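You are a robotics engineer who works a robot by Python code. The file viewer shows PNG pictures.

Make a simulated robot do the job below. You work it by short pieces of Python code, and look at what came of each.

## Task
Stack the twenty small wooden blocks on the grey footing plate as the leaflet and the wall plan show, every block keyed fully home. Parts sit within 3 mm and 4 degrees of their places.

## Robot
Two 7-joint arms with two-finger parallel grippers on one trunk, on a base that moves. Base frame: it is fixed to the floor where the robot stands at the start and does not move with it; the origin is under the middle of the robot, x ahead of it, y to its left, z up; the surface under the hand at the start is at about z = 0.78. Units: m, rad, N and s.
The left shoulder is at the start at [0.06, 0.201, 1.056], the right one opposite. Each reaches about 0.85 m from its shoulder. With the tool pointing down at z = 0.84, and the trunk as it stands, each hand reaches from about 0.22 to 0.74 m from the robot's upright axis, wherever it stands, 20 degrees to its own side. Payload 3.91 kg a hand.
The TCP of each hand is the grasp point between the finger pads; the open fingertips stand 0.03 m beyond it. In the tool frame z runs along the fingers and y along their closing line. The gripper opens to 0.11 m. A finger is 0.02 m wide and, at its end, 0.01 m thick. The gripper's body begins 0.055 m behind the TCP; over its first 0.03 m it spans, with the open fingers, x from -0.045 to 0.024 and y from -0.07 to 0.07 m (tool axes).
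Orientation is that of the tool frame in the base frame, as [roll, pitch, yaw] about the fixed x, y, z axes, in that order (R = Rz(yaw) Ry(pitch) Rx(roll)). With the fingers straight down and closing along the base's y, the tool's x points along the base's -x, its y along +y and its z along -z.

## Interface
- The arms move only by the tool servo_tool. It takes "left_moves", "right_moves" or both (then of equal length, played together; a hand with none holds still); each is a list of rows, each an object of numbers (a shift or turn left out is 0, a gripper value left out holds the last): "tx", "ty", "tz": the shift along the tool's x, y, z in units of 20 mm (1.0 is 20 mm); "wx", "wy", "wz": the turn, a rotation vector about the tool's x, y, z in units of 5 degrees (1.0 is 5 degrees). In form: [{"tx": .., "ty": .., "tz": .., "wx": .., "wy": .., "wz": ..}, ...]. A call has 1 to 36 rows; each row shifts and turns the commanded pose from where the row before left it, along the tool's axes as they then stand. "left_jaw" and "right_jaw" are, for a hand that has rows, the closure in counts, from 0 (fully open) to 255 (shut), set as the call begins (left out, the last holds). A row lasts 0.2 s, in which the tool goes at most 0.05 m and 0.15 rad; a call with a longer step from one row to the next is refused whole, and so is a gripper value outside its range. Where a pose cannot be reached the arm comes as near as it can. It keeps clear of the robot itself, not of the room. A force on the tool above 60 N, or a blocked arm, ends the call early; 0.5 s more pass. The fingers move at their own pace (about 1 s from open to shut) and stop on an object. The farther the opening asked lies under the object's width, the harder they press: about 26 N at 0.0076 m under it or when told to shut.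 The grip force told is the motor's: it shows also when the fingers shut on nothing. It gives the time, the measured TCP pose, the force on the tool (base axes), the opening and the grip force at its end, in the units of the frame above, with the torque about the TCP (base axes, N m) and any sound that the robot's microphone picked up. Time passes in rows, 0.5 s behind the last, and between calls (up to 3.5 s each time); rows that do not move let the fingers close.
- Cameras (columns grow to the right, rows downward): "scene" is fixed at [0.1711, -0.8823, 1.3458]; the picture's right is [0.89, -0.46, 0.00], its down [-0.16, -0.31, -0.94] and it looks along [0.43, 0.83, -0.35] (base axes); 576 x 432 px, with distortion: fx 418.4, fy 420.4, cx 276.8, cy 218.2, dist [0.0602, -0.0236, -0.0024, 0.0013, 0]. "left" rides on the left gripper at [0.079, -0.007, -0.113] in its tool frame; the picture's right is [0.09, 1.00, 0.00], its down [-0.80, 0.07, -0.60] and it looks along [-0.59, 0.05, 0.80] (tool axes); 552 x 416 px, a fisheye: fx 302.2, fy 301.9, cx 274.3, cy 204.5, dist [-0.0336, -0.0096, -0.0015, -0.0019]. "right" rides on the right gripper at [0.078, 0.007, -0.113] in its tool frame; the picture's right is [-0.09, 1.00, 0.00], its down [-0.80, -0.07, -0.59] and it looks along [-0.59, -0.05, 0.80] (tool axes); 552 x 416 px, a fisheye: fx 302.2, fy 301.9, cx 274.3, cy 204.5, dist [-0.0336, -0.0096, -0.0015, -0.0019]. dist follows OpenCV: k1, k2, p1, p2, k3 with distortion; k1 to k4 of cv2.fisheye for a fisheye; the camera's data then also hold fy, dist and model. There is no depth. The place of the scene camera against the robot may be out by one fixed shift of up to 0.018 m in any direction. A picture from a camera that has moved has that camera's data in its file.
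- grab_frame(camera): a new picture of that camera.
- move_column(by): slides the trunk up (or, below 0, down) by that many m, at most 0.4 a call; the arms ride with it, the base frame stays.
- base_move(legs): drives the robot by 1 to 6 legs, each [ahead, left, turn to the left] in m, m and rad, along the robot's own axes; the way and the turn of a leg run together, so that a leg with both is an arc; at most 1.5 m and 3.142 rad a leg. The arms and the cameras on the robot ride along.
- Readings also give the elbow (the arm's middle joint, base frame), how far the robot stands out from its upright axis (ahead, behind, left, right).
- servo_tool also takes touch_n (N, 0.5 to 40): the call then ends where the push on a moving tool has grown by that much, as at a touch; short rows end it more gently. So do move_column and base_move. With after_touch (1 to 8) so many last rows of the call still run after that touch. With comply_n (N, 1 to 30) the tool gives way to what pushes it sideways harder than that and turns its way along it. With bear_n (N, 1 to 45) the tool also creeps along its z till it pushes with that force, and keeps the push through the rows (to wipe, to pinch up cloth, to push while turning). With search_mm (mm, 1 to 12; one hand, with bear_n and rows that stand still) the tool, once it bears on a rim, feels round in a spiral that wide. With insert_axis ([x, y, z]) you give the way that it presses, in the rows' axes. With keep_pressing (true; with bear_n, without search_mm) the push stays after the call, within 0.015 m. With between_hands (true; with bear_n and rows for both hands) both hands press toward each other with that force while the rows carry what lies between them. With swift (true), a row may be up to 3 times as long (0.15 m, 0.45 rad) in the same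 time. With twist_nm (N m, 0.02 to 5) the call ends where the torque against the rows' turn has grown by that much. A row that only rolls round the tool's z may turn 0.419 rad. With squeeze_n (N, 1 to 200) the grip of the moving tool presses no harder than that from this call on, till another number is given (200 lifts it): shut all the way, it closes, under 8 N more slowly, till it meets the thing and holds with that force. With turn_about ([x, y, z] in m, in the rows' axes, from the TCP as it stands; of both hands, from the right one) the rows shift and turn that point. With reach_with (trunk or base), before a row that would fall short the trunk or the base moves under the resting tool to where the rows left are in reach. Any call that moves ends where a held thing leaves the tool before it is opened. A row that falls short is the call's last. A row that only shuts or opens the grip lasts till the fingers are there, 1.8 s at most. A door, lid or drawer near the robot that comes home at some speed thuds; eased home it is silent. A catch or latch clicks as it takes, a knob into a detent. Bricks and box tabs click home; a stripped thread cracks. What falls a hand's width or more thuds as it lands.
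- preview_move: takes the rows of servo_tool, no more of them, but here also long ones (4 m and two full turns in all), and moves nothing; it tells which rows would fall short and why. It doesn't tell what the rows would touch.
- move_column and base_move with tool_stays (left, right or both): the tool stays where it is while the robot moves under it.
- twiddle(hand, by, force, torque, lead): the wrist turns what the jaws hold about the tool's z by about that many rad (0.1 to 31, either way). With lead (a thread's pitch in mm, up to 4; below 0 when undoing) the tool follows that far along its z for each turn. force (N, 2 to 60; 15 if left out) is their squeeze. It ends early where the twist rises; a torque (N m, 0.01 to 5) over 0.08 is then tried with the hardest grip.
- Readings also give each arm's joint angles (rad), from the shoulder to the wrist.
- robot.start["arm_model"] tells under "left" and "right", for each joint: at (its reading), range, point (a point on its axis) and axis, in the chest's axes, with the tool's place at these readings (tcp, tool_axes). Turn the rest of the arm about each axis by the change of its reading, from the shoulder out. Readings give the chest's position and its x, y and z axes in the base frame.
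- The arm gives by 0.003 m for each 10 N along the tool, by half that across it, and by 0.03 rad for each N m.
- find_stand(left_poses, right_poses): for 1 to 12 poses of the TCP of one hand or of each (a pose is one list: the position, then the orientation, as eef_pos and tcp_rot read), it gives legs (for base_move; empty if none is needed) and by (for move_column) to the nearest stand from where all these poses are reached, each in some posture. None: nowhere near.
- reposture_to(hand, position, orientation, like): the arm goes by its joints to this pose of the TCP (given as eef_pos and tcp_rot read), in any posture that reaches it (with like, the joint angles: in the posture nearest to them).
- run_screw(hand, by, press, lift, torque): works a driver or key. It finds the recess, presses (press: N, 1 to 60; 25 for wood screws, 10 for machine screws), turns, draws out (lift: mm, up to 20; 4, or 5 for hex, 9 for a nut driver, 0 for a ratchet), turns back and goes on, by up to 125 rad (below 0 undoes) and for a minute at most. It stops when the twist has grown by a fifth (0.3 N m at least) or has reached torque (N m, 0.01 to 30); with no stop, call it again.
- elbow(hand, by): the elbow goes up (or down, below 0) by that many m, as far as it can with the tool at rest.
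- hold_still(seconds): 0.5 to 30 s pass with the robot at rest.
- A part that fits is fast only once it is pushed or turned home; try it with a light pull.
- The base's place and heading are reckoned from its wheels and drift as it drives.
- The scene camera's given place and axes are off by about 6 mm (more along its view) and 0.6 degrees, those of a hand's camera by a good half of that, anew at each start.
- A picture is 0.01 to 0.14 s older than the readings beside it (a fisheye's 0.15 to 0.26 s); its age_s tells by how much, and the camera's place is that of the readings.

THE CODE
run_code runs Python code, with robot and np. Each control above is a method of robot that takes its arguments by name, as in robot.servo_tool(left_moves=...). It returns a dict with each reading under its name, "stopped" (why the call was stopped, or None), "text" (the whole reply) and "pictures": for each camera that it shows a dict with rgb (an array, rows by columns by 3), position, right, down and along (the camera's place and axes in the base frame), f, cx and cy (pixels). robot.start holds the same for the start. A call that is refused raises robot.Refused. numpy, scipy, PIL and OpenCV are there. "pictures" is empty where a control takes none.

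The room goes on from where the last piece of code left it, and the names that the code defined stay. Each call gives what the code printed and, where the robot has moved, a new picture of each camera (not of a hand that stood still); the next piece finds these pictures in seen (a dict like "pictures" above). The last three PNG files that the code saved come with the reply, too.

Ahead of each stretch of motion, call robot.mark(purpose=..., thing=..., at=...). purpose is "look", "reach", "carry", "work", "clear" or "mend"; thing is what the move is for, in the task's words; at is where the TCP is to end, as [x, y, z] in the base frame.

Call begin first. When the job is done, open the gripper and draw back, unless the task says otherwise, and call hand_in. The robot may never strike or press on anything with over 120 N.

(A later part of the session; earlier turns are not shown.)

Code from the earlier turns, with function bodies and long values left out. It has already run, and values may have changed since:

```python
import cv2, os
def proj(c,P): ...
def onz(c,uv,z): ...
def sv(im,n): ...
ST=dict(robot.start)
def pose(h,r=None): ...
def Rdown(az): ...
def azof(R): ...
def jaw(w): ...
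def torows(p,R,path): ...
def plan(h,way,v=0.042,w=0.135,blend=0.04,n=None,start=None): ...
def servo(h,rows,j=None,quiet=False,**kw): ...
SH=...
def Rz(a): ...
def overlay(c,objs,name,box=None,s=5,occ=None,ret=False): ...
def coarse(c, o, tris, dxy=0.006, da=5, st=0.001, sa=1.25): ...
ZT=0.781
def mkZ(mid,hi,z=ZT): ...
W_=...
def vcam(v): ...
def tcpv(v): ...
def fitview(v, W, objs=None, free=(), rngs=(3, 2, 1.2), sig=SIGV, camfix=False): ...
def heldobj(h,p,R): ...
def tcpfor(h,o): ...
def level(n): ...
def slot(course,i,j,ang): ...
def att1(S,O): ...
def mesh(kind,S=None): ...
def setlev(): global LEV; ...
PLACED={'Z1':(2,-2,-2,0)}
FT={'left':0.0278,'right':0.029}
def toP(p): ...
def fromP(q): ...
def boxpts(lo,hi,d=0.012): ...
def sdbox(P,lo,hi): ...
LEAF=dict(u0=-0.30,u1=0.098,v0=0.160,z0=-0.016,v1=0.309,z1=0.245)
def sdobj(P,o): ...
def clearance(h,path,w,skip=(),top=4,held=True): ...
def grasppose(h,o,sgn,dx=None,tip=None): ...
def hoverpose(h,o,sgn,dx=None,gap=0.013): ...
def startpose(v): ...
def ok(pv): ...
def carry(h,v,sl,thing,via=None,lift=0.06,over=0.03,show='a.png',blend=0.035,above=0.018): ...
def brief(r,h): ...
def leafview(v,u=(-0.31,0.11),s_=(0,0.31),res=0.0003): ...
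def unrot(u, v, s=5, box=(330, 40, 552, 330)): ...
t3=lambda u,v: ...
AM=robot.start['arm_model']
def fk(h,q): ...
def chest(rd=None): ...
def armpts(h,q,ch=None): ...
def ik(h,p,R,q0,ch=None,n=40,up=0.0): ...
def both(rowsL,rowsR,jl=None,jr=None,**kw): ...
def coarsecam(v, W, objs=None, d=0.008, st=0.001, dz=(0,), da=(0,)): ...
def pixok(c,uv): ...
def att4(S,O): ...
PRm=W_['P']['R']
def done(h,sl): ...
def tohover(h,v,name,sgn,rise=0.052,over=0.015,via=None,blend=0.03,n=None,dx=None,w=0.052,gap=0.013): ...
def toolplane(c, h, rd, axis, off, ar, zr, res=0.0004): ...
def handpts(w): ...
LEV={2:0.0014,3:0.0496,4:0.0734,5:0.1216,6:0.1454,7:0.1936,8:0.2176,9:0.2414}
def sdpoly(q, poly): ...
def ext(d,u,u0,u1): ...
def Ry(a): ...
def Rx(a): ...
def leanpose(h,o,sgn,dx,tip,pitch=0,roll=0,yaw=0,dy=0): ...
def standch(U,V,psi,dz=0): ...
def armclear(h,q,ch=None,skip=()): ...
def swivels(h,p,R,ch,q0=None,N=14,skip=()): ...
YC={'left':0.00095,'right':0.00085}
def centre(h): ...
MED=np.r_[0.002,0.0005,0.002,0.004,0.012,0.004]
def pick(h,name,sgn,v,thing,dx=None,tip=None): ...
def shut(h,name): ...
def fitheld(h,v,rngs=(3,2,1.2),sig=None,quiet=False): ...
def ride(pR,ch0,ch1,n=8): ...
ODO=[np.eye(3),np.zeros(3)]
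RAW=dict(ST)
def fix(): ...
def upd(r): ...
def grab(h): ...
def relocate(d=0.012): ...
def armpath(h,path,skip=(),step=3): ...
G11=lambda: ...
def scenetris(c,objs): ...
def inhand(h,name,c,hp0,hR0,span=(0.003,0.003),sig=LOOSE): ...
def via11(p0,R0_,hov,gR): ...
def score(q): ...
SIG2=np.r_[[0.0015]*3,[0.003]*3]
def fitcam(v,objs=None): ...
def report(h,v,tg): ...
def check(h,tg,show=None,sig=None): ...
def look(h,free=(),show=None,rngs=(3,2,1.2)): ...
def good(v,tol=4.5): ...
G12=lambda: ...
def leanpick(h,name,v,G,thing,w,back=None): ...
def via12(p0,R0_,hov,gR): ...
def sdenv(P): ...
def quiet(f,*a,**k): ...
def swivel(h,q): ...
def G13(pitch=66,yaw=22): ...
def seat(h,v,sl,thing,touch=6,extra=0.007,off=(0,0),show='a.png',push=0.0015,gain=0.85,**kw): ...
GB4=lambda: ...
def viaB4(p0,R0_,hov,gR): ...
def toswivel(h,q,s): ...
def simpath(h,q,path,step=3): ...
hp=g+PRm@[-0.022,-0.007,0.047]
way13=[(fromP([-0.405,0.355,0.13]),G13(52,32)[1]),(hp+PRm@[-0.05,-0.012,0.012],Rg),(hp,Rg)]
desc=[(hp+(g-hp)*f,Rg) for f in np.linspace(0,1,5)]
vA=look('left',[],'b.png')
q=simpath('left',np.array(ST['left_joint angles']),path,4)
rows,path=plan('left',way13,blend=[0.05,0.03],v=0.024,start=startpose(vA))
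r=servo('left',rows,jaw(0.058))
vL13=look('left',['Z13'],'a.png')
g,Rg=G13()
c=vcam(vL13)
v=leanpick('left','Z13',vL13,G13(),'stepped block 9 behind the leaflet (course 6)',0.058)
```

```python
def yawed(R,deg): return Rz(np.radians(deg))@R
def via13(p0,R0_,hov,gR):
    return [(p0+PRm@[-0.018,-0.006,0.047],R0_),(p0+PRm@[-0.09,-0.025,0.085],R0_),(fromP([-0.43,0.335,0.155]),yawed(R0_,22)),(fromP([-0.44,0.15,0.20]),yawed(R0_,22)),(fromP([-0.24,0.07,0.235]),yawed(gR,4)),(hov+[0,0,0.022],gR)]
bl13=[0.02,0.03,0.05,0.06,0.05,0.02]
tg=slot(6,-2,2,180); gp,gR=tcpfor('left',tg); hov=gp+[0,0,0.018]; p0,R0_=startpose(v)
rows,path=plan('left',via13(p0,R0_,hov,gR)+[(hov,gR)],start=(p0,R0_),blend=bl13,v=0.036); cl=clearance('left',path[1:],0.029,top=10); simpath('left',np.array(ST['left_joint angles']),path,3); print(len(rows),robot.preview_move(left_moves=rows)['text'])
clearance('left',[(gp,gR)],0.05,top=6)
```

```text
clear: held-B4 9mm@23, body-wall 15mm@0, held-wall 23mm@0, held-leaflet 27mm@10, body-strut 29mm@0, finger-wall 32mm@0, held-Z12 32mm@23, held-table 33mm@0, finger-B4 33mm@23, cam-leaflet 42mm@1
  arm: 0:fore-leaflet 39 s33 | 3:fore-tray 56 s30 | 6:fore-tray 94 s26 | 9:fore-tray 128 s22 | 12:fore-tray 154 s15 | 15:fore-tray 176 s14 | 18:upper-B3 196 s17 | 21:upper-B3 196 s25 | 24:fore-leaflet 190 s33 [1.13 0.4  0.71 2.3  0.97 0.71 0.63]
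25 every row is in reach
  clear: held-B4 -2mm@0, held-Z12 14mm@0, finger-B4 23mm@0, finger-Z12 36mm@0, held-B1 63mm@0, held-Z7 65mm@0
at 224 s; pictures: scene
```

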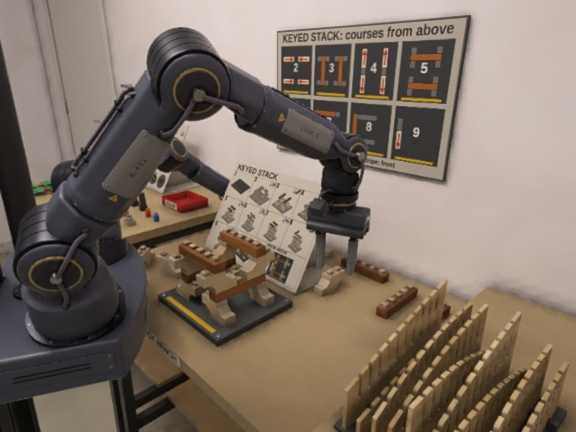

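```python
robot.mark(purpose='carry',thing='stepped block 9 to course 6, back left',at=hov.tolist())
r=servo('left',rows); print(r['left_joint angles'],r['chest position'])
v=check('left',tg,'a.png',MED)
```

```text
left t 229.6 pos [0.499, 0.1293, 0.997] F [-0.5, -0.2, -0.3] M [0.04, 0.0, 0.01] w 0.0288 
[1.103, 0.41, 0.682, 2.311, 0.997, 0.703, 0.599] [0.1137, 0.0218, 1.0839]
cam fit 0.77 {'P': 0.93, 'Z5': 0.69, 'B2': 0.8, 'B3': 0.79, 'Z11': 0.72, 'Z7': 0.72, 'Z8': 0.79, 'B4': 0.89, 'B5': 0.82, 'B7': 0.73, 'Z12': 0.69} [-1.6 -0.9 -0.   0.9  2.1  1.5]
held shift mm [ 0.07 -0.01 -0.31] deg [ 0.07 -0.05 -0.02] fit 287 0.73
ERR mm [ 2.27  1.57 17.17] deg [-0.18 -0.08  0.11] in hand [-13.4   0.6  61.3]
at 230 s; pictures: scene, left, a.png
```

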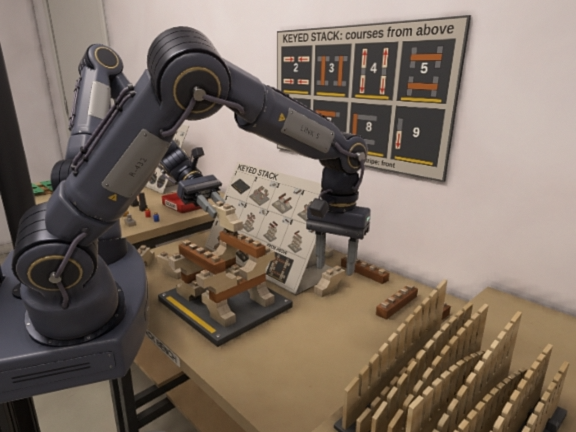

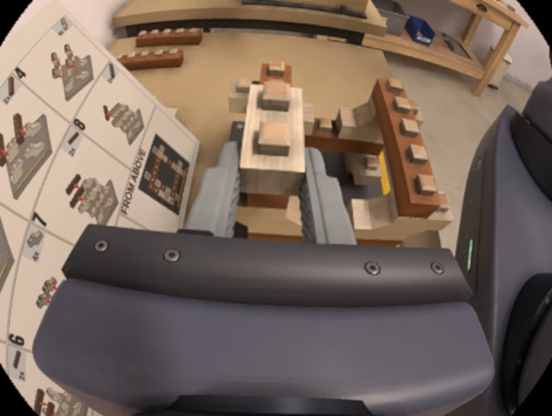

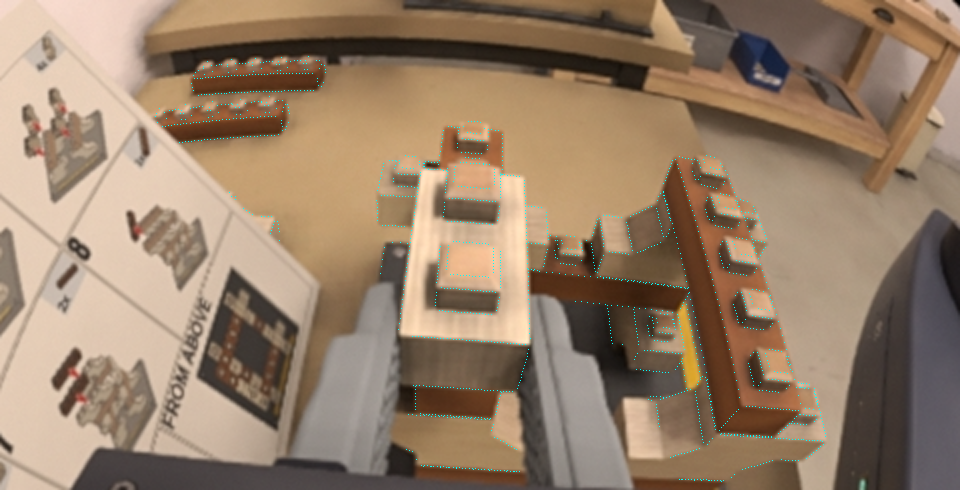

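```python
import inspect
v=seat('left',v,(6,-2,2,180),'key stepped block 9 home',touch=3.5,comply_n=1.5,push=0.001)
```

```text
left t 232.2 pos [0.4977, 0.1312, 0.9823] F [-0.9, -0.2, 2.2] M [-0.08, -0.01, 0.01] w 0.0288 
   | a touch in row 10; it went on from row 12
cam fit 0.81 {'P': 1.0, 'Z5': 0.83, 'B2': 0.84, 'B3': 0.82, 'Z11': 0.78, 'Z7': 0.8, 'Z8': 0.82, 'B4': 0.73, 'B5': 0.77, 'B7': 0.75, 'Z12': 0.97} [-1.7 -0.9  0.3 -1.   1.5  0.6]
held shift mm [ 0.05 -0.01  0.02] deg [ 0.02  0.05 -0.  ] fit 273 0.76
ERR mm [-0.09  0.12  0.13] deg [-0.09 -0.04  0.02] in hand [-13.3   0.6  61.3]
at 232 s; pictures: scene, left, a.png
```

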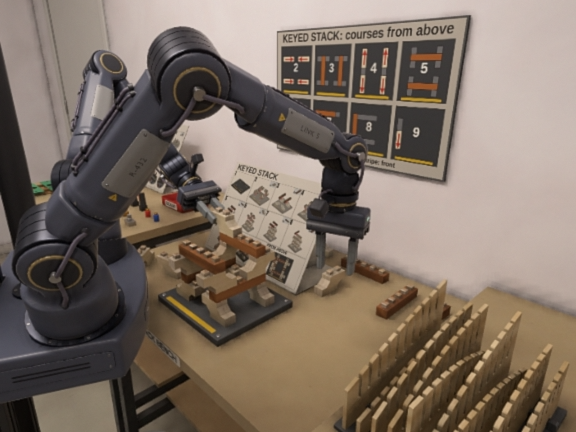

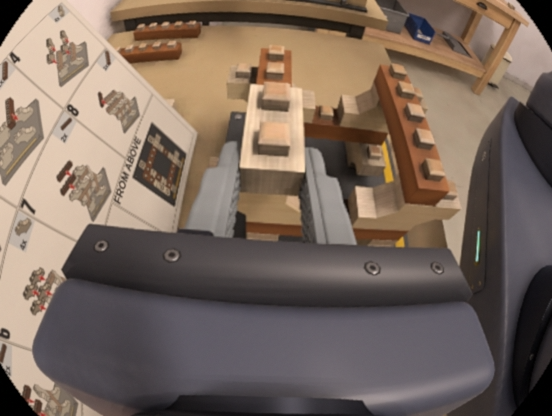

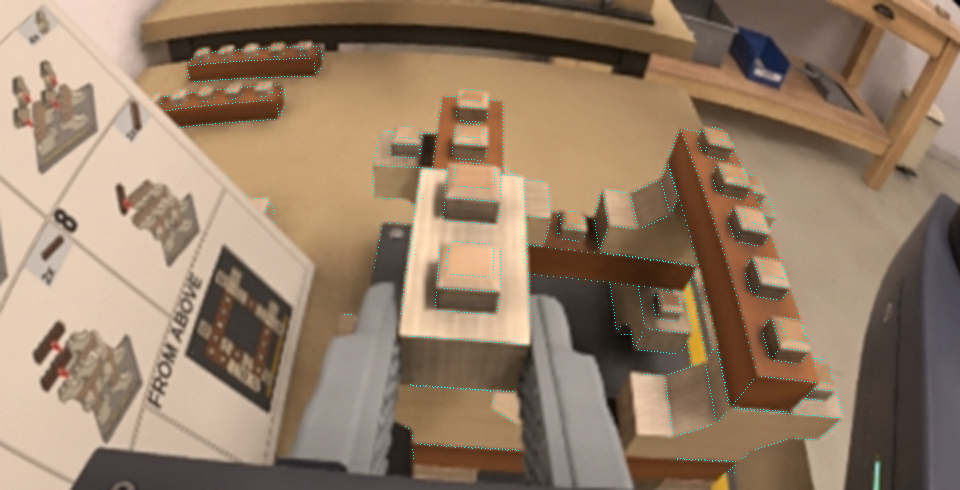

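```python
done('left',(6,-2,2,180))
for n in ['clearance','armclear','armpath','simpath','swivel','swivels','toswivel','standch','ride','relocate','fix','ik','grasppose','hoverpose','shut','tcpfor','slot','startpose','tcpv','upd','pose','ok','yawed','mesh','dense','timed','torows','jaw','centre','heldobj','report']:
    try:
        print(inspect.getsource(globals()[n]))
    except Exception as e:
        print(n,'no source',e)
print(PLACED); print(FT,YC,LEV)
```

```text
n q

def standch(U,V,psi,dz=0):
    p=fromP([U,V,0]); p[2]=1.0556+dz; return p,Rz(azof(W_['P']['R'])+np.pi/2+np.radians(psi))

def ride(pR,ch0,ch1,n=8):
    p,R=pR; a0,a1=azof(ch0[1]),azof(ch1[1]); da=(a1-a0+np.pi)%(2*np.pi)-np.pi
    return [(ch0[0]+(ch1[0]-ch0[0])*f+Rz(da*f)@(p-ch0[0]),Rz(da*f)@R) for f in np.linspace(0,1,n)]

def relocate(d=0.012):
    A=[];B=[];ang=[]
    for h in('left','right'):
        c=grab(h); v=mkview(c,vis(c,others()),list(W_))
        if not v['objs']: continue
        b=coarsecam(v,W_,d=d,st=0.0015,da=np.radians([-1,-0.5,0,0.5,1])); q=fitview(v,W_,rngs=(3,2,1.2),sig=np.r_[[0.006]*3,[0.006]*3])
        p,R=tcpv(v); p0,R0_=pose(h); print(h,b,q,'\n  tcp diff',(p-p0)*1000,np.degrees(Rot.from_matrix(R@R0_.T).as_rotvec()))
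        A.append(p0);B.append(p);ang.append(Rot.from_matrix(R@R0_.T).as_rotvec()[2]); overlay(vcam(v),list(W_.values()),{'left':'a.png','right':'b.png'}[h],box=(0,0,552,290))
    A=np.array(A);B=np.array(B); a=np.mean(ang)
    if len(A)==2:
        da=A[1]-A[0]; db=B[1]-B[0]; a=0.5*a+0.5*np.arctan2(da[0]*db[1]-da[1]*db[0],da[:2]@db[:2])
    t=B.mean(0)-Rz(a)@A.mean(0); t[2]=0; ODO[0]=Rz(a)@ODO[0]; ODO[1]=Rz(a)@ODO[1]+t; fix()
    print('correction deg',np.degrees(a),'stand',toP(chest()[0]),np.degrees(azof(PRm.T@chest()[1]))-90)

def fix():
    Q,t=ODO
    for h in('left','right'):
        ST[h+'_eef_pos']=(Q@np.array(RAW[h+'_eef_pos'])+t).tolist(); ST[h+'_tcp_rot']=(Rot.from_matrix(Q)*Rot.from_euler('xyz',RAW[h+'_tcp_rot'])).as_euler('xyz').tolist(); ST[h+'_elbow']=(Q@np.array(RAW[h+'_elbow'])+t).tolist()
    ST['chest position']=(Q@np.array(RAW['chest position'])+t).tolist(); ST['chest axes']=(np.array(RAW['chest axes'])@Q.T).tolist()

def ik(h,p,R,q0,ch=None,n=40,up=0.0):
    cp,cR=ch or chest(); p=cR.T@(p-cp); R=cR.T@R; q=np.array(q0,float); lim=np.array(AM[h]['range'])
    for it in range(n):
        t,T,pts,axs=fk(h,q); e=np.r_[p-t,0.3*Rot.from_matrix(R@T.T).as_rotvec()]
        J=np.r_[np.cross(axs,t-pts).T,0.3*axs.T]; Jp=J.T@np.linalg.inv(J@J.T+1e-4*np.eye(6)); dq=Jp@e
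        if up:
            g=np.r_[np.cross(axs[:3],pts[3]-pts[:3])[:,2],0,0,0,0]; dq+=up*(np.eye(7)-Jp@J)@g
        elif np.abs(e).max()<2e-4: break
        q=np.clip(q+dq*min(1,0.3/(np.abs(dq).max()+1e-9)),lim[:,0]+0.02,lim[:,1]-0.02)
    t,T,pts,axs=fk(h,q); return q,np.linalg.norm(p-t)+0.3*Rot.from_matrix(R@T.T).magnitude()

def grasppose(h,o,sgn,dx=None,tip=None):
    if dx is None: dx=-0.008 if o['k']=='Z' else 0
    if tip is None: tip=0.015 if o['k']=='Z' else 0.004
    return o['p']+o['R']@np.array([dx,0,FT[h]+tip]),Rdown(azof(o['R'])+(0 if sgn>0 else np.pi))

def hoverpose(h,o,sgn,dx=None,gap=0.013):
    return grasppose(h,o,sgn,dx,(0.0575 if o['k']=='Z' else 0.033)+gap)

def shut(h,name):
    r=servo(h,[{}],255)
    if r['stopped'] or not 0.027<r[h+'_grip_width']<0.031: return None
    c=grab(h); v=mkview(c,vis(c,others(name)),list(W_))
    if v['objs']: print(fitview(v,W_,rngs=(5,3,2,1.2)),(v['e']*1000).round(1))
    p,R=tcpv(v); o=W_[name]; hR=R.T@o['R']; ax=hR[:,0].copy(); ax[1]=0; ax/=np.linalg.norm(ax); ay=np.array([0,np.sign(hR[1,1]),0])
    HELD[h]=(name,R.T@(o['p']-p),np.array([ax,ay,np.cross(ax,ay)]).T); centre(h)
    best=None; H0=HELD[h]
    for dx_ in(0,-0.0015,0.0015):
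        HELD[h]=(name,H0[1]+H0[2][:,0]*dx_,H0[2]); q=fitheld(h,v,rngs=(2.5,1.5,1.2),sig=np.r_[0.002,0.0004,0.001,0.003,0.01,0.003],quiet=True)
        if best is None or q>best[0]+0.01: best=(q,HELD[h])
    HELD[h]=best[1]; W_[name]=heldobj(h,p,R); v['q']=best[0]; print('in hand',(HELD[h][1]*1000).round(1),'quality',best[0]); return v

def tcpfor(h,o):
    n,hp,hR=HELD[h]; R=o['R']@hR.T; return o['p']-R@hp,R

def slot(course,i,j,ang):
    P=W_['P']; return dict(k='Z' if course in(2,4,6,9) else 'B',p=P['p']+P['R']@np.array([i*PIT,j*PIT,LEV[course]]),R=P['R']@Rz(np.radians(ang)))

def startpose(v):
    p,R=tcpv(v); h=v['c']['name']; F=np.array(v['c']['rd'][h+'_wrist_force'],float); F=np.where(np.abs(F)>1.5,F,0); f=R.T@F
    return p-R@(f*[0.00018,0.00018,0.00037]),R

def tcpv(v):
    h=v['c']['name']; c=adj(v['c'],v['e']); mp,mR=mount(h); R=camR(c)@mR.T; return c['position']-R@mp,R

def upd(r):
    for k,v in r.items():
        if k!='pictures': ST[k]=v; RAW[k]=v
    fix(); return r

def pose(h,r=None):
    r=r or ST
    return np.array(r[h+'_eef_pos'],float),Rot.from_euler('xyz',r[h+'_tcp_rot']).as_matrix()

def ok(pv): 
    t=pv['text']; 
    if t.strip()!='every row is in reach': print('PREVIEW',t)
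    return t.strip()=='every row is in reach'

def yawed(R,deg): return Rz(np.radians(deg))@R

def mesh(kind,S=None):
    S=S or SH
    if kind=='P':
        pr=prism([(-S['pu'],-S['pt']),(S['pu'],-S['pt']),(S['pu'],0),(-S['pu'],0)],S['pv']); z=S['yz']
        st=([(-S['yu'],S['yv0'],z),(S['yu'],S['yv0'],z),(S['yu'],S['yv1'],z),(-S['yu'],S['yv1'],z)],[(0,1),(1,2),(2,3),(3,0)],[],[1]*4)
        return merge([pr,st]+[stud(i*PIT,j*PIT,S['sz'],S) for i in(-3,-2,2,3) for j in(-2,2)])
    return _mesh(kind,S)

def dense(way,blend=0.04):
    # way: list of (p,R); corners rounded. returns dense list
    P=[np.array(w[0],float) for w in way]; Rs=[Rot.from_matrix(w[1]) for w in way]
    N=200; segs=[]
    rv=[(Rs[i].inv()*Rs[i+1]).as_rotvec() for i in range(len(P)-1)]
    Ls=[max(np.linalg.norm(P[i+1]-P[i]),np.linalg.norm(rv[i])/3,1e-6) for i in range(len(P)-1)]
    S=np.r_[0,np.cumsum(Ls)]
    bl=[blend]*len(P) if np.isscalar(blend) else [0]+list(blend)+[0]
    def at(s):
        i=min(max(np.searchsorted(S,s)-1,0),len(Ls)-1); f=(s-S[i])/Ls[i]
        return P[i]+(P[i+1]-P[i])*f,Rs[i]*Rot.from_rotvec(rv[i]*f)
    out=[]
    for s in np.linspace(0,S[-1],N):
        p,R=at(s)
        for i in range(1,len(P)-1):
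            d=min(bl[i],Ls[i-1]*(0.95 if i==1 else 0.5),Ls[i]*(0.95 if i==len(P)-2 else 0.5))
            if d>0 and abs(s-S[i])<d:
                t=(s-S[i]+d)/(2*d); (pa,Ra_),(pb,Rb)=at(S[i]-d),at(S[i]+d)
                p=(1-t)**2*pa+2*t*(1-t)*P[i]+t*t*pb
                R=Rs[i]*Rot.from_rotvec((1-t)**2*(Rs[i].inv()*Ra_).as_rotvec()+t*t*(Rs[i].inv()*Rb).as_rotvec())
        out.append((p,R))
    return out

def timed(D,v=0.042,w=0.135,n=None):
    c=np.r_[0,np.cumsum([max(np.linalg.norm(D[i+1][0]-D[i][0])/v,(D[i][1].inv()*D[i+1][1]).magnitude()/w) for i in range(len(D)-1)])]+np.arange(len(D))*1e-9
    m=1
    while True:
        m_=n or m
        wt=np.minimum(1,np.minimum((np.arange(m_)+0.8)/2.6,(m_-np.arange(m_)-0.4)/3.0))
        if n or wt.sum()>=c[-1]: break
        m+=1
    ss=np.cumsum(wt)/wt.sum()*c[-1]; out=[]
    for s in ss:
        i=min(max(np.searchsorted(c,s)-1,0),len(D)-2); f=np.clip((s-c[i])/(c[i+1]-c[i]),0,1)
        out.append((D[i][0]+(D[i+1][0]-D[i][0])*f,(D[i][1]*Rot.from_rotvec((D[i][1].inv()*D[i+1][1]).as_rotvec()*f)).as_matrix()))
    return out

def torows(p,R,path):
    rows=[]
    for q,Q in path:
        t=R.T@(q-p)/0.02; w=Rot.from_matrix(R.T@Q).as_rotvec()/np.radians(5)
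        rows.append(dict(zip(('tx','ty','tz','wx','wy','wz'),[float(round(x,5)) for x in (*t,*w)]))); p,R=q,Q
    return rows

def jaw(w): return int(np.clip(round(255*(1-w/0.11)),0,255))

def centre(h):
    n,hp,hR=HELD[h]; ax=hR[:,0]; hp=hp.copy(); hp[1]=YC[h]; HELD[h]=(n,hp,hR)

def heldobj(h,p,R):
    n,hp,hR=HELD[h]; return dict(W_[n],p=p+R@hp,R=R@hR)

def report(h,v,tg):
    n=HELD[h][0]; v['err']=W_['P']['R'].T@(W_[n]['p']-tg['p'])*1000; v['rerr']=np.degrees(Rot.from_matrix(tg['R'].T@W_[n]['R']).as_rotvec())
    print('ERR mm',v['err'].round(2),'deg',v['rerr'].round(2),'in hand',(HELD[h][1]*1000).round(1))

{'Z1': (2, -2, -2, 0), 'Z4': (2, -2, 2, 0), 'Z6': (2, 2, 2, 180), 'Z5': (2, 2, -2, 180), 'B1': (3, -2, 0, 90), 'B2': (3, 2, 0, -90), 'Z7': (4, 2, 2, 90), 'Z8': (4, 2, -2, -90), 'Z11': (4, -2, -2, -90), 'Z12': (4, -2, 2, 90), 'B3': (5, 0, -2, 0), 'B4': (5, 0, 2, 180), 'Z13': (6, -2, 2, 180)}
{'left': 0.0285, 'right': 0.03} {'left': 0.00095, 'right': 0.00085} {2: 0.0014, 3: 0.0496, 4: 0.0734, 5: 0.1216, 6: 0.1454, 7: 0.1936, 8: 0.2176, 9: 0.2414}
at 232 s; pictures: none, as the robot has not moved
```

```python
print(SH)
for h in('left','right'):
    p,R=pose(h); print(h,toP(p).round(3),(PRm.T@R).round(2),np.round(ST[h+'_joint angles'],2),toP(np.array(ST[h+'_elbow'])).round(3))
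print(AM['left']['range'])
```

```text
{'a': np.float64(0.04466253386997468), 'w': np.float64(0.014684995812782587), 'H': np.float64(0.04711158429864035), 'b': np.float64(0.014601785511646608), 'c': np.float64(0.028502630510170733), 'h1': np.float64(0.012380973631705913), 'h2': np.float64(0.020998210049636718), 'sw': np.float64(0.00695852041373769), 'sh': np.float64(0.008132761068413617), 'sc': np.float64(0.001889911779911092), 'bl': np.float64(0.07463054980093133), 'bh': np.float64(0.023029881566691706), 'pu': np.float64(0.12976412585977462), 'pv': np.float64(0.11449368812335277), 'pt': np.float64(0.016325144953528766), 'yu': np.float64(0.09996024402303764), 'yv0': np.float64(-0.10803569560353336), 'yv1': np.float64(-0.09577505334253959), 'b2': np.float64(0.014597205428221956), 'c2': np.float64(0.02855901710729056), 'h3': np.float64(0.02611131851764276), 'h4': np.float64(0.012212223860254409), 'st': np.float64(0.002546888635580753), 'pl': np.float64(0.12991358066421302), 'pr': np.float64(0.13039826312625147), 'pf': np.float64(0.11490484624742418), 'pb': np.float64(0.1138984674136221), 'psh': np.float64(0.00811915441524206), 'yl': np.float64(0.09989575611331605), 'gap': np.float64(0.0016354583983578396), 'gx': np.float64(0.0001912565638160179), 'gy': np.float64(0.00020807599431460957), 'yz': np.float64(0.0009181183155678647), 'sz': np.float64(0.0006484576252699663)}
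left [-0.11   0.059  0.185] [[ 0.42 -0.    0.91]
 [-0.   -1.   -0.  ]
 [ 0.91 -0.   -0.42]] [1.11 0.47 0.66 2.31 0.99 0.68 0.55] [-0.449 -0.042  0.521]
right [0.302 0.058 0.2  ] [[ 0.35 -0.94 -0.01]
 [-0.94 -0.35  0.  ]
 [-0.    0.01 -1.  ]] [-0.02  0.66  0.09  1.43 -0.44  1.13 -0.49] [ 0.262 -0.225  0.536]
[[-2.25147, 2.25147], [-1.46608, 2.05949], [-2.56563, 2.56563], [0.03491, 2.6529], [-2.86234, 2.86234], [-2.00713, 2.00713], [-3.00197, 3.00197]]
at 232 s; pictures: none, as the robot has not moved
```

```python
ch0=chest(); print('stand',toP(ch0[0]),np.degrees(azof(PRm.T@ch0[1]))-90)
ch1=standch(0.10,-0.335,25); ch1=(np.r_[ch1[0][:2],ch0[0][2]],ch1[1])
pL,RL=startpose(v)
wayL=[(pL-RL[:,2]*0.045+[0,0,0.004],RL),(fromP([-0.185,0.075,0.225]),RL)]
rowsL,pathL=plan('left',wayL,start=(pL,RL),blend=0.02); clearance('left',pathL,0.05); qL=simpath('left',np.array(ST['left_joint angles']),pathL)
rd=ride(pathL[-1],ch0,ch1); clearance('left',rd,0.05); print('left ends',toP(rd[-1][0]).round(3))
endR=(fromP([0.19,0.225,0.19]),Rdown(azof(PRm)-np.pi/2)); pre=ride(endR,ch1,ch0)[-1]; print('right pre',toP(pre[0]).round(3),np.degrees(azof(PRm.T@pre[1])))
rowsR,pathR=plan('right',[pre]); clearance('right',pathR,0.05); qR=simpath('right',np.array(ST['right_joint angles']),pathR)
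rd=ride(pathR[-1],ch0,ch1); clearance('right',rd,0.05)
for f in np.linspace(0,1,6):
    ch=(ch0[0]+(ch1[0]-ch0[0])*f,Rz(np.radians(50)*f)@ch0[1]); print(armclear('left',qL,ch),armclear('right',qR,ch))
print(len(rowsL),len(rowsR))
# reach at the new stand
def T(h,nm,G,q0):
    q,e=ik(h,G[0],G[1],q0,ch1,n=80); print(nm,q.round(2),round(e,4),armclear(h,q,ch1)); return q
q=T('left','Z2',grasppose('left',W_['Z2'],-1),qL); q=T('left','Z2 slot',grasppose('left',slot(6,-2,-2,180),-1),q)
clearance('left',[grasppose('left',W_['Z2'],-1),hoverpose('left',W_['Z2'],-1)],0.05)
for s in(1,-1):
    T('left','Z3 %d'%s,grasppose('left',W_['Z3'],s),q); T('left','Z3 slot',grasppose('left',slot(9,-3,-1,-90),s),q)
G9=leanpose('right',W_['Z9'],-1,-0.008,0.015,roll=15); q=T('right','Z9',G9,qR); clearance('right',[G9],0.052)
q=T('right','Z9 slot',grasppose('right',slot(6,1,-2,180),-1),q)
for n in('B6','B5','B7'):
    for s in(1,-1): T('right',n+' %d'%s,grasppose('right',W_[n],s,tip=0.005),q)
```

```text
stand [-0.1102 -0.3402  0.2862] -24.954596000111692
  clear: finger-Z13 9mm@0, finger-B4 32mm@0, finger-Z12 45mm@0, body-Z13 66mm@0
  arm: 0:fore-Z13 173 s32 | 3:fore-leaflet 194 s24 | 4:fore-leaflet 194 s23 [1.25 0.27 0.58 2.19 0.81 1.04 0.69]
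  clear: finger-Z13 56mm@0, finger-B4 105mm@0, finger-Z12 119mm@0, body-leaflet 135mm@0
left ends [-0.266 -0.125  0.225]
right pre [ 0.376 -0.049  0.19 ] -139.95459600011168
  clear: finger-rack 82mm@11, body-rack 100mm@11, finger-sideR 131mm@11, wrist-rack 164mm@11
  arm: 0:upper-Z8 240 s-23 | 3:upper-Z8 240 s-21 | 6:fore-rack 234 s-18 | 9:fore-rack 221 s-15 | 11:fore-rack 218 s-15 [ 0.02  0.47 -0.21  1.65 -0.3   0.98  0.39]
  clear: body-leaflet 57mm@7, finger-leaflet 60mm@7, finger-rack 82mm@0, body-rack 100mm@0
fore-leaflet 194 fore-rack 218
upper-Z11 196 upper-Z8 216
upper-Z11 197 upper-Z8 200
fore-tray 200 upper-Z8 191
upper-Z11 216 upper-Z8 188
upper-Z11 237 fore-leaflet 149
5 12
Z2 [-0.24  0.87 -0.24  1.89 -0.39  0.45  1.7 ] 0.0003 fore-Z13 101
Z2 slot [-0.81  0.49 -0.16  2.08 -0.27  0.82  2.  ] 0.0 fore-Z13 179
  clear: finger-Z2 10mm@0, finger-table 13mm@0, cam-Z13 27mm@0, body-Z2 41mm@0
Z3 1 [ 0.19  0.8  -0.06  1.75 -0.56  0.58  0.54] 0.0001 fore-Z3 148
Z3 slot [-0.49  0.37  0.17  1.81 -0.36  1.2   0.39] 0.0002 upper-Z11 237
Z3 -1 [-0.23  0.92 -0.65  1.75  0.32  0.54  2.98] 0.0002 fore-Z3 148
Z3 slot [-1.41  0.6  -1.08  1.81  0.22  1.17  2.98] 0.0002 upper-Z11 237
Z9 [ 0.29  0.83 -0.05  1.64 -0.08  0.54  0.17] 0.0001 fore-leaflet 67
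  clear: body-leaflet -2mm@0, finger-Z9 4mm@0, finger-table 6mm@0, finger-leaflet 17mm@0
Z9 slot [-0.48  0.34  0.21  2.25 -0.46  0.84 -0.09] 0.0002 upper-B3 187
B6 1 [ 0.3   1.23  0.09  0.76 -0.48  1.11 -1.17] 0.0002 fore-leaflet 24
B6 -1 [ 0.6   1.45  1.19  0.76 -1.56  1.45 -2.98] 0.3327 fore-leaflet 38
B5 1 [ 0.72  0.91  0.31  1.32 -0.73  0.88 -2.81] 0.0003 fore-plan 119
B5 -1 [ 0.4   0.9  -0.22  1.32 -0.19  0.77 -0.  ] 0.0 fore-plan 119
B7 1 [ 0.87  0.85  0.28  1.33 -0.65  0.85 -2.96] 0.0 fore-rack 75
B7 -1 [ 0.55  0.85 -0.25  1.33 -0.11  0.76 -0.15] 0.0 fore-rack 75
at 232 s; pictures: none, as the robot has not moved
```

```python
rowsL,pathL=plan('left',wayL,start=(pL,RL),blend=0.02,n=8)
robot.mark(purpose='clear',thing='stepped block 9',at=pathL[-1][0].tolist())
r=both([{},{}]+rowsL,[{},{}]+rowsR,jl=jaw(0.052))
vv=look('left',['Z13'],'a.png'); W_['Z13']=slot(6,-2,2,180)
```

```text
left t 236.0 pos [0.4909, 0.2063, 1.0236] F [0.4, 0.0, 0.4] M [-0.02, -0.04, 0.0] w 0.0519 
right t 236.0 pos [0.5267, -0.3665, 0.9875] F [0.1, -0.2, 1.0] M [-0.02, -0.01, 0.03] w 0.0503 
cam fit 0.74 {'P': 0.69, 'Z4': 0.82, 'Z5': 0.68, 'B1': 0.84, 'B2': 0.72, 'B3': 0.77, 'Z11': 0.75, 'Z7': 0.85, 'Z8': 0.86, 'B4': 0.57, 'B5': 0.7, 'B7': 0.75, 'Z12': 0.76, 'Z13': 0.71} [-1.3 -0.8  0.5 -0.2  0.6  2.2]
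  Z13 fit (224, 0.74) shift mm [-0.2  0.6  0. ] deg -0.2
at 236 s; pictures: scene, right, left, a.png
```

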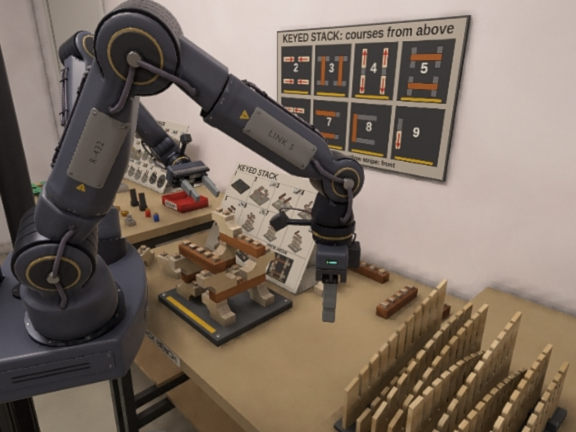

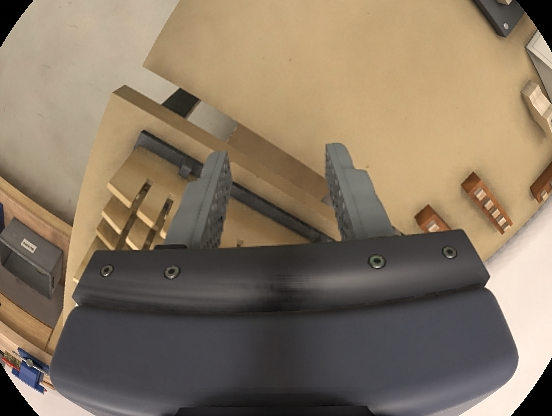

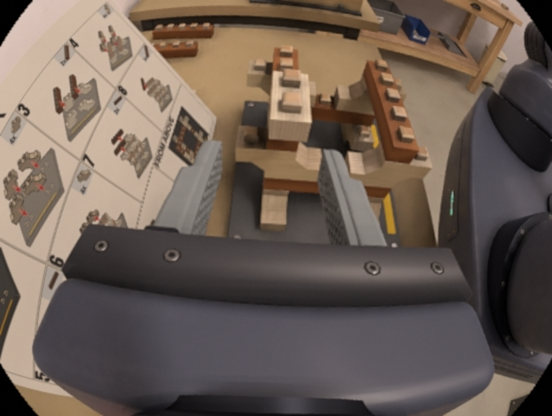

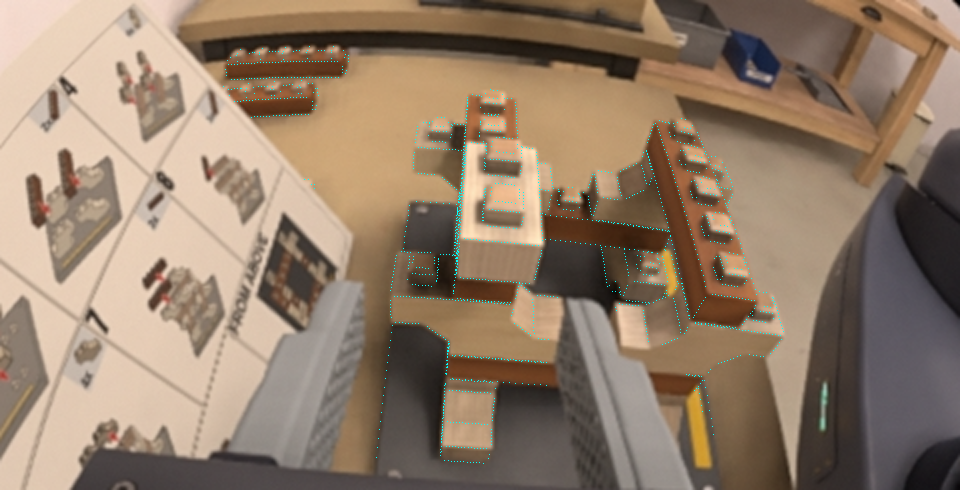

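```python
ch0=chest(); d=ch0[1].T@(ch1[0]-ch0[0]); th=azof(ch0[1].T@ch1[1])
leg=Rz(-th/2)@np.r_[d[:2],0]/np.sinc(th/2/np.pi); print(d,np.degrees(th),leg)
endL=ride(pose('left'),ch0,ch1)[-1]
robot.mark(purpose='reach',thing='stepped block 10',at=endL[0].tolist())
r=upd(robot.base_move(legs=[[float(leg[0]),float(leg[1]),float(th)]]))
print(r['stopped'],r['text'][:400]); print('stand',toP(chest()[0]),np.degrees(azof(PRm.T@chest()[1]))-90)
for h in('left','right'): print(h,toP(pose(h)[0]))
```

```text
[ 0.0937 -0.1883 -0.    ] 49.954596000111664 [ 0.0056 -0.217   0.    ]
None t: 238.7
left_eef_pos: [0.2785, 0.2305, 1.0227]
left_tcp_rot: [-3.141, -1.145, -0.432]
left_wrist_force: [0.9, -1.1, -0.2]
left_moment: [-0.01, 0.02, 0.02]
left_grip_width: 0.0519
left_gripper_force: 0.1
left_joint angles: [1.244, 0.257, 0.567, 2.199, 0.82, 1.047, 0.686]
left_elbow: [-0.0189, 0.1714, 1.3617]
right_eef_pos: [0.739, -0.113, 0.9868]
right_tcp_rot: [-3.141, -0.002, -2.868]
right_wrist
stand [ 0.099  -0.3378  0.2857] 24.76228299327792
left [-0.2659 -0.1245  0.2251]
right [0.1907 0.2242 0.1892]
at 239 s; pictures: scene, right, left
```

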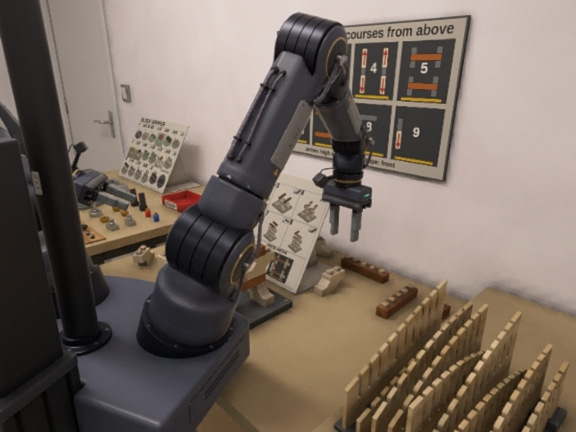

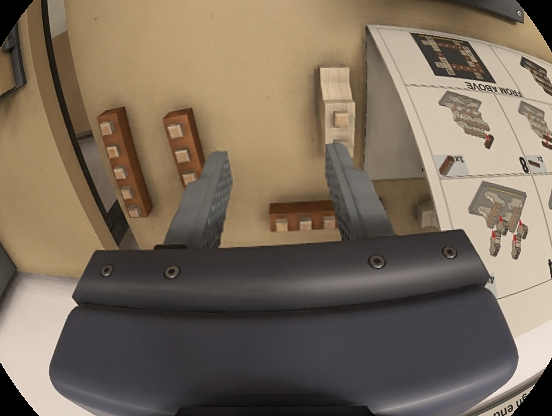

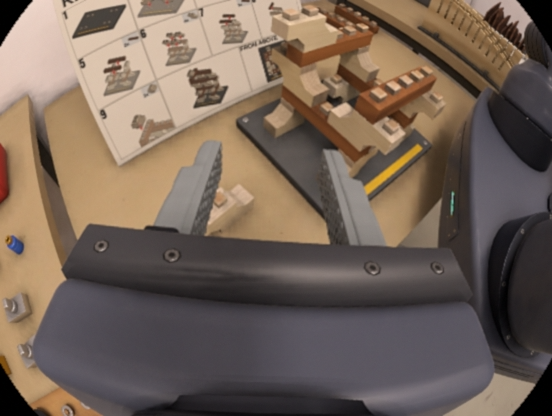

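```python
ODO_old=[ODO[0].copy(),ODO[1].copy()]
relocate()
vl=look('left',[],'a.png'); vr=look('right',[],'b.png')
```

```text
left (np.float64(4.668185488830128), array([ 0.0045, -0.    ,  0.    ]), np.float64(-0.008726646259971648)) {'P': (199, 0.99), 'Z1': (29, 0.65), 'Z2': (77, 0.74), 'Z4': (67, 0.8), 'Z6': (46, 0.66), 'B1': (117, 0.93), 'B2': (66, 0.8), 'B3': (215, 0.87), 'Z11': (140, 0.78), 'Z7': (60, 0.93), 'Z8': (62, 0.81), 'B4': (133, 0.9), 'B7': (53, 0.59), 'Z12': (110, 0.84), 'Z13': (141, 0.94)} 
  tcp diff [ 2.9723 -0.5528  0.2058] [ 0.0002  0.0324 -0.2146]
right (np.float64(3.9210902327956068), array([-0.0015, -0.0015,  0.    ]), np.float64(0.0)) {'Z9': (211, 0.86), 'B5': (160, 0.87), 'B6': (142, 0.86), 'B7': (275, 0.9), 'Z10': (33, 0.61)} 
  tcp diff [-0.7156 -3.4925  0.3166] [-0.1317  0.3137 -0.0461]
correction deg -0.2930796096753278 stand [ 0.0993 -0.338   0.2857] 24.469203383602604
cam fit 0.86 {'P': 0.99, 'Z1': 0.61, 'Z2': 0.75, 'Z4': 0.75, 'Z6': 0.7, 'B1': 0.96, 'B2': 0.8, 'B3': 0.87, 'Z11': 0.79, 'Z7': 0.9, 'Z8': 0.85, 'B4': 0.88, 'B7': 0.61, 'Z12': 0.82, 'Z13': 0.94} [-0.7 -2.   0.4 -1.7  1.7 -0.6]
cam fit 0.87 {'Z9': 0.87, 'B5': 0.87, 'B6': 0.87, 'B7': 0.9, 'Z10': 0.56} [ 1.1 -0.4  1.5  3.1  1.7 -1.5]
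at 239 s; pictures: a.png, b.png
```

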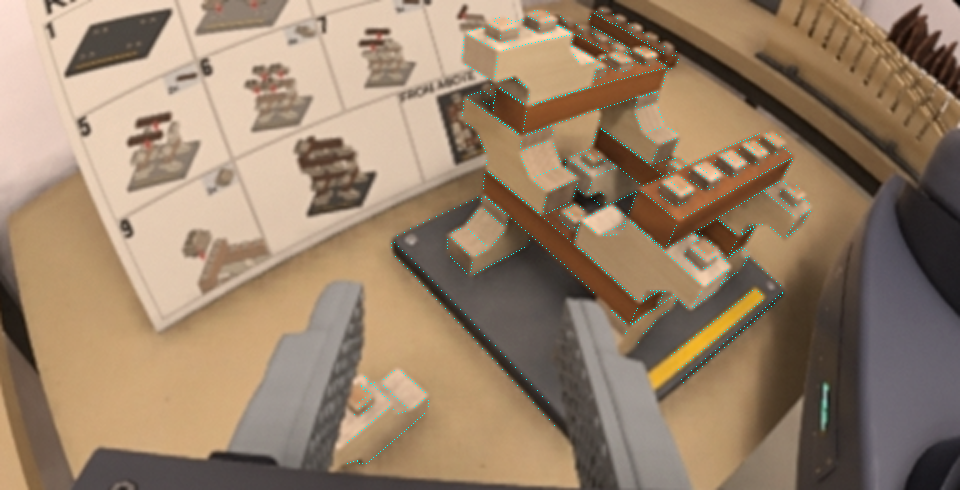

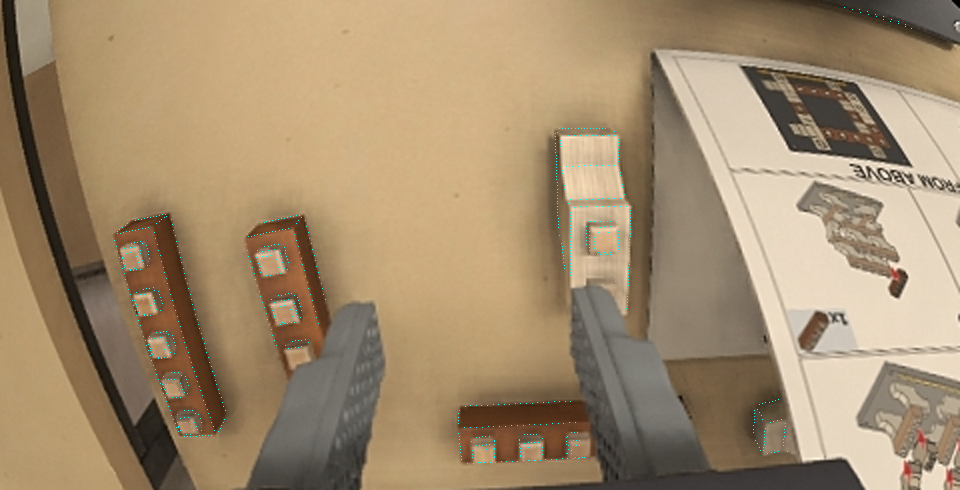

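```python
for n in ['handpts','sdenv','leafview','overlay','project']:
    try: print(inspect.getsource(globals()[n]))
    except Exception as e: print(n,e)
vr=look('right',['Z9','B5','B6'] if False else ['Z9'])
print(toP(W_['Z9']['p']),np.degrees(azof(PRm.T@W_['Z9']['R'])))
```

```text
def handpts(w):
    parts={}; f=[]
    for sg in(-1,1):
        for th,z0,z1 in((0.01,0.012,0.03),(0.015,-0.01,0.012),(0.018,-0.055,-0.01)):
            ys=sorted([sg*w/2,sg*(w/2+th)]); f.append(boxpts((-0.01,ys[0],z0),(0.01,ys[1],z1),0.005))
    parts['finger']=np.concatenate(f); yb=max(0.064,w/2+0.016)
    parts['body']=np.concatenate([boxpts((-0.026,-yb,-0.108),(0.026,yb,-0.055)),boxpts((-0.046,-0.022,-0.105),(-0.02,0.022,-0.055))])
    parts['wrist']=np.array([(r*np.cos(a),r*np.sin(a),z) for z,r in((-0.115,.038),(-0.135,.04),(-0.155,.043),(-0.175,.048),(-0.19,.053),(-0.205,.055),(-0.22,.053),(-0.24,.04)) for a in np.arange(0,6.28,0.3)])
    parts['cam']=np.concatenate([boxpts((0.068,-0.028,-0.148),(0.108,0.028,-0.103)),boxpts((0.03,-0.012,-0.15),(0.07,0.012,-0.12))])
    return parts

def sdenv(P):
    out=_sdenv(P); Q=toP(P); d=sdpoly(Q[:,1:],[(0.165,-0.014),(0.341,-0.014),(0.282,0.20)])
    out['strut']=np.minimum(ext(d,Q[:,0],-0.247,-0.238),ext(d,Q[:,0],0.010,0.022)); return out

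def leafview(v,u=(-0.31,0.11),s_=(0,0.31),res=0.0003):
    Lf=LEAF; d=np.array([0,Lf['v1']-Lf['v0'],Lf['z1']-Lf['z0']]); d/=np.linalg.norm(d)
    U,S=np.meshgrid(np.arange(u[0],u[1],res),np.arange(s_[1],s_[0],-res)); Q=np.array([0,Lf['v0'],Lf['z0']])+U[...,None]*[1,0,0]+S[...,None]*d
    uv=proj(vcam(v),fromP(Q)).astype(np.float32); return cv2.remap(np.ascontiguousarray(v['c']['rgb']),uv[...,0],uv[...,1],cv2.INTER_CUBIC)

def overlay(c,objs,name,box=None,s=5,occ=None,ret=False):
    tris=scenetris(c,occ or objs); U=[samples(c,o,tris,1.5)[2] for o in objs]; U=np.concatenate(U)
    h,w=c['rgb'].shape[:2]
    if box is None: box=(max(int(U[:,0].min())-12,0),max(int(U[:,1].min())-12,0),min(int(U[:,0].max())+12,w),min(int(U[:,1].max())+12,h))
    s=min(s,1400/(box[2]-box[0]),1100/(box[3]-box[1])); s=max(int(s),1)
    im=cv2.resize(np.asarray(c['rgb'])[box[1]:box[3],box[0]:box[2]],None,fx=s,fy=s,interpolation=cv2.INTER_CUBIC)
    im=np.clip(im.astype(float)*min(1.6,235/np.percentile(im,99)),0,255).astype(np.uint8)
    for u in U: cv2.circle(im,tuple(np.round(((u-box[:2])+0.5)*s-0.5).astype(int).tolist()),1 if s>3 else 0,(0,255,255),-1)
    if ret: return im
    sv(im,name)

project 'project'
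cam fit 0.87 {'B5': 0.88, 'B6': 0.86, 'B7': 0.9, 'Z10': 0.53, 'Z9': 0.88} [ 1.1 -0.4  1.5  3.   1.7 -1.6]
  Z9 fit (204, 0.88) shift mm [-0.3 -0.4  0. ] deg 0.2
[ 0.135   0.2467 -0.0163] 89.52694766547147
at 239 s; pictures: none, as the robot has not moved
```

```python
print(LEAF)
c=vcam(vr); im=cv2.resize(np.asarray(c['rgb']),None,fx=2.4,fy=2.4,interpolation=cv2.INTER_CUBIC)
def dl(a,b,col,n=40):
    for f in np.linspace(0,1,n):
        u=proj(c,fromP(np.array(a)*(1-f)+np.array(b)*f)[None])[0]; cv2.circle(im,tuple(np.round((u+0.5)*2.4-0.5).astype(int).tolist()),1,col,-1)
dl([0.097,0.158,-0.014],[0.097,0.31,0.25],(255,0,0)); dl([0.097,0.158,-0.014],[0.097,0.35,-0.014],(0,255,0)); dl([0.067,0.474,-0.016],[0.4,0.474,-0.016],(0,0,255))
sv(im,'a.png')
o=W_['Z9']
for roll,w,dy,tip in((15,0.06,-0.006,0.015),(12,0.075,-0.014,0.015),(12,0.09,-0.021,0.016),(10,0.1,-0.027,0.016),(20,0.07,-0.008,0.016),(0,0.105,-0.032,0.015),(18,0.075,-0.011,0.016)):
    G=leanpose('right',o,-1,-0.005,tip,roll=roll,dy=dy); print(roll,w,dy,end=' ')
    clearance('right',[(G[0]-G[1][:,2]*s,G[1]) for s in np.arange(0.07,-0.001,-0.01)],w,top=5)
```

```text
{'u0': -0.325, 'u1': 0.097, 'v0': 0.158, 'z0': -0.014, 'v1': 0.31, 'z1': 0.25}
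15 0.06 -0.006   clear: finger-Z9 2mm@5, body-leaflet 4mm@7, finger-table 5mm@7, finger-leaflet 20mm@4, finger-foot 21mm@7
12 0.075 -0.014   clear: finger-Z9 3mm@5, finger-table 5mm@7, body-leaflet 7mm@7, finger-leaflet 16mm@3, finger-foot 20mm@7
12 0.09 -0.021   clear: finger-Z9 4mm@7, finger-table 5mm@7, body-leaflet 14mm@7, finger-leaflet 15mm@3, finger-foot 23mm@7
10 0.1 -0.027   clear: finger-Z9 4mm@6, finger-table 6mm@7, finger-leaflet 13mm@3, body-leaflet 15mm@7, finger-foot 22mm@7
20 0.07 -0.008   clear: finger-table 1mm@7, finger-Z9 3mm@7, body-leaflet 15mm@7, finger-leaflet 22mm@5, finger-foot 26mm@7
0 0.105 -0.032   clear: finger-leaflet -1mm@0, body-leaflet 1mm@7, finger-Z9 6mm@4, finger-foot 12mm@7, finger-table 15mm@7
18 0.075 -0.011   clear: finger-table 1mm@7, finger-Z9 4mm@7, body-leaflet 14mm@7, finger-leaflet 20mm@5, finger-foot 25mm@7
at 239 s; pictures: a.png
```

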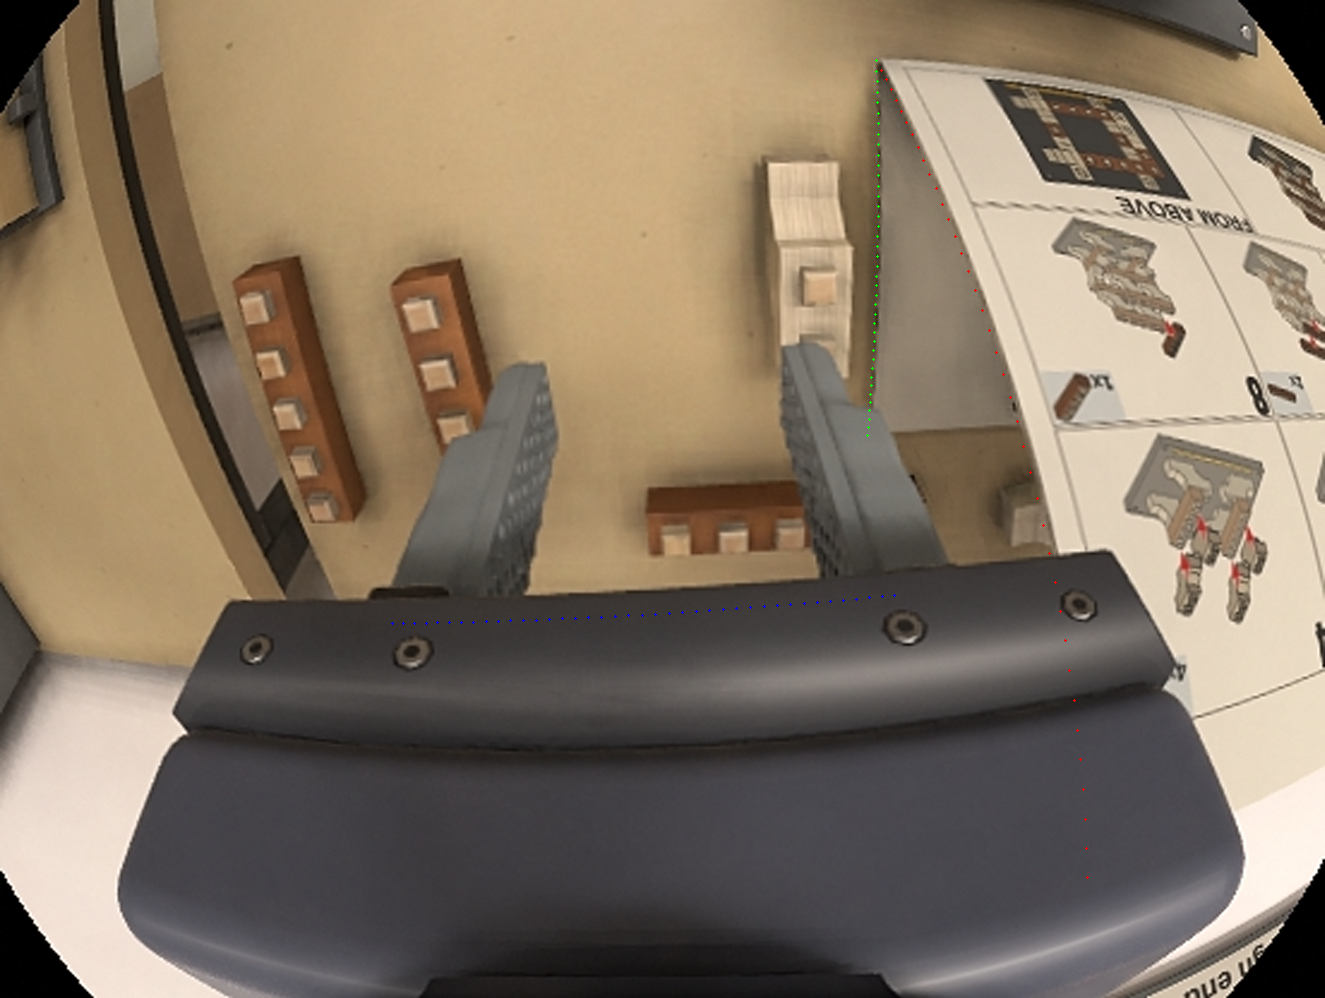

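```python
def G9f(): return leanpose('right',W_['Z9'],-1,-0.005,0.0165,roll=14,dy=-0.0125)
G=G9f(); clearance('right',[(G[0]-G[1][:,2]*s,G[1]) for s in np.arange(0.07,-0.001,-0.01)],0.075,top=5)
H9=(G[0]-G[1][:,2]*0.055,G[1])
p0,R0_=startpose(vl); hp,hR=hoverpose('left',W_['Z2'],-1)
rowsL,pathL=plan('left',[(hp+PRm@[-0.005,-0.01,0.045],hR),(hp,hR)],start=(p0,R0_),blend=0.04); clearance('left',pathL,0.052); armpath('left',pathL)
p0,R0_=startpose(vr)
rowsR,pathR=plan('right',[(H9[0]-H9[1][:,2]*0.04,H9[1]),H9],start=(p0,R0_),blend=0.03,n=max(8,len(rowsL)-3)); clearance('right',pathR,0.075); armpath('right',pathR)
print(len(rowsL),len(rowsR))
```

```text
clear: finger-Z9 4mm@6, finger-table 5mm@7, body-leaflet 9mm@7, finger-leaflet 17mm@6, finger-foot 23mm@7
  clear: finger-Z2 22mm@12, cam-Z13 27mm@12, cam-B3 65mm@12, cam-B4 69mm@12
  arm: 0:upper-Z11 238 | 3:upper-Z11 238 | 6:upper-Z11 238 | 9:fore-Z13 186 | 12:fore-Z13 125 [ 0.    0.71  0.12  1.91 -0.7   0.69  1.95]
  clear: finger-leaflet 19mm@9, finger-Z9 21mm@9, body-leaflet 22mm@9, finger-table 58mm@9
  arm: 0:fore-leaflet 149 | 3:fore-leaflet 130 | 6:fore-leaflet 111 | 9:fore-leaflet 99 [ 0.26  0.69 -0.08  1.64 -0.06  0.68  0.14]
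13 10
at 239 s; pictures: none, as the robot has not moved
```

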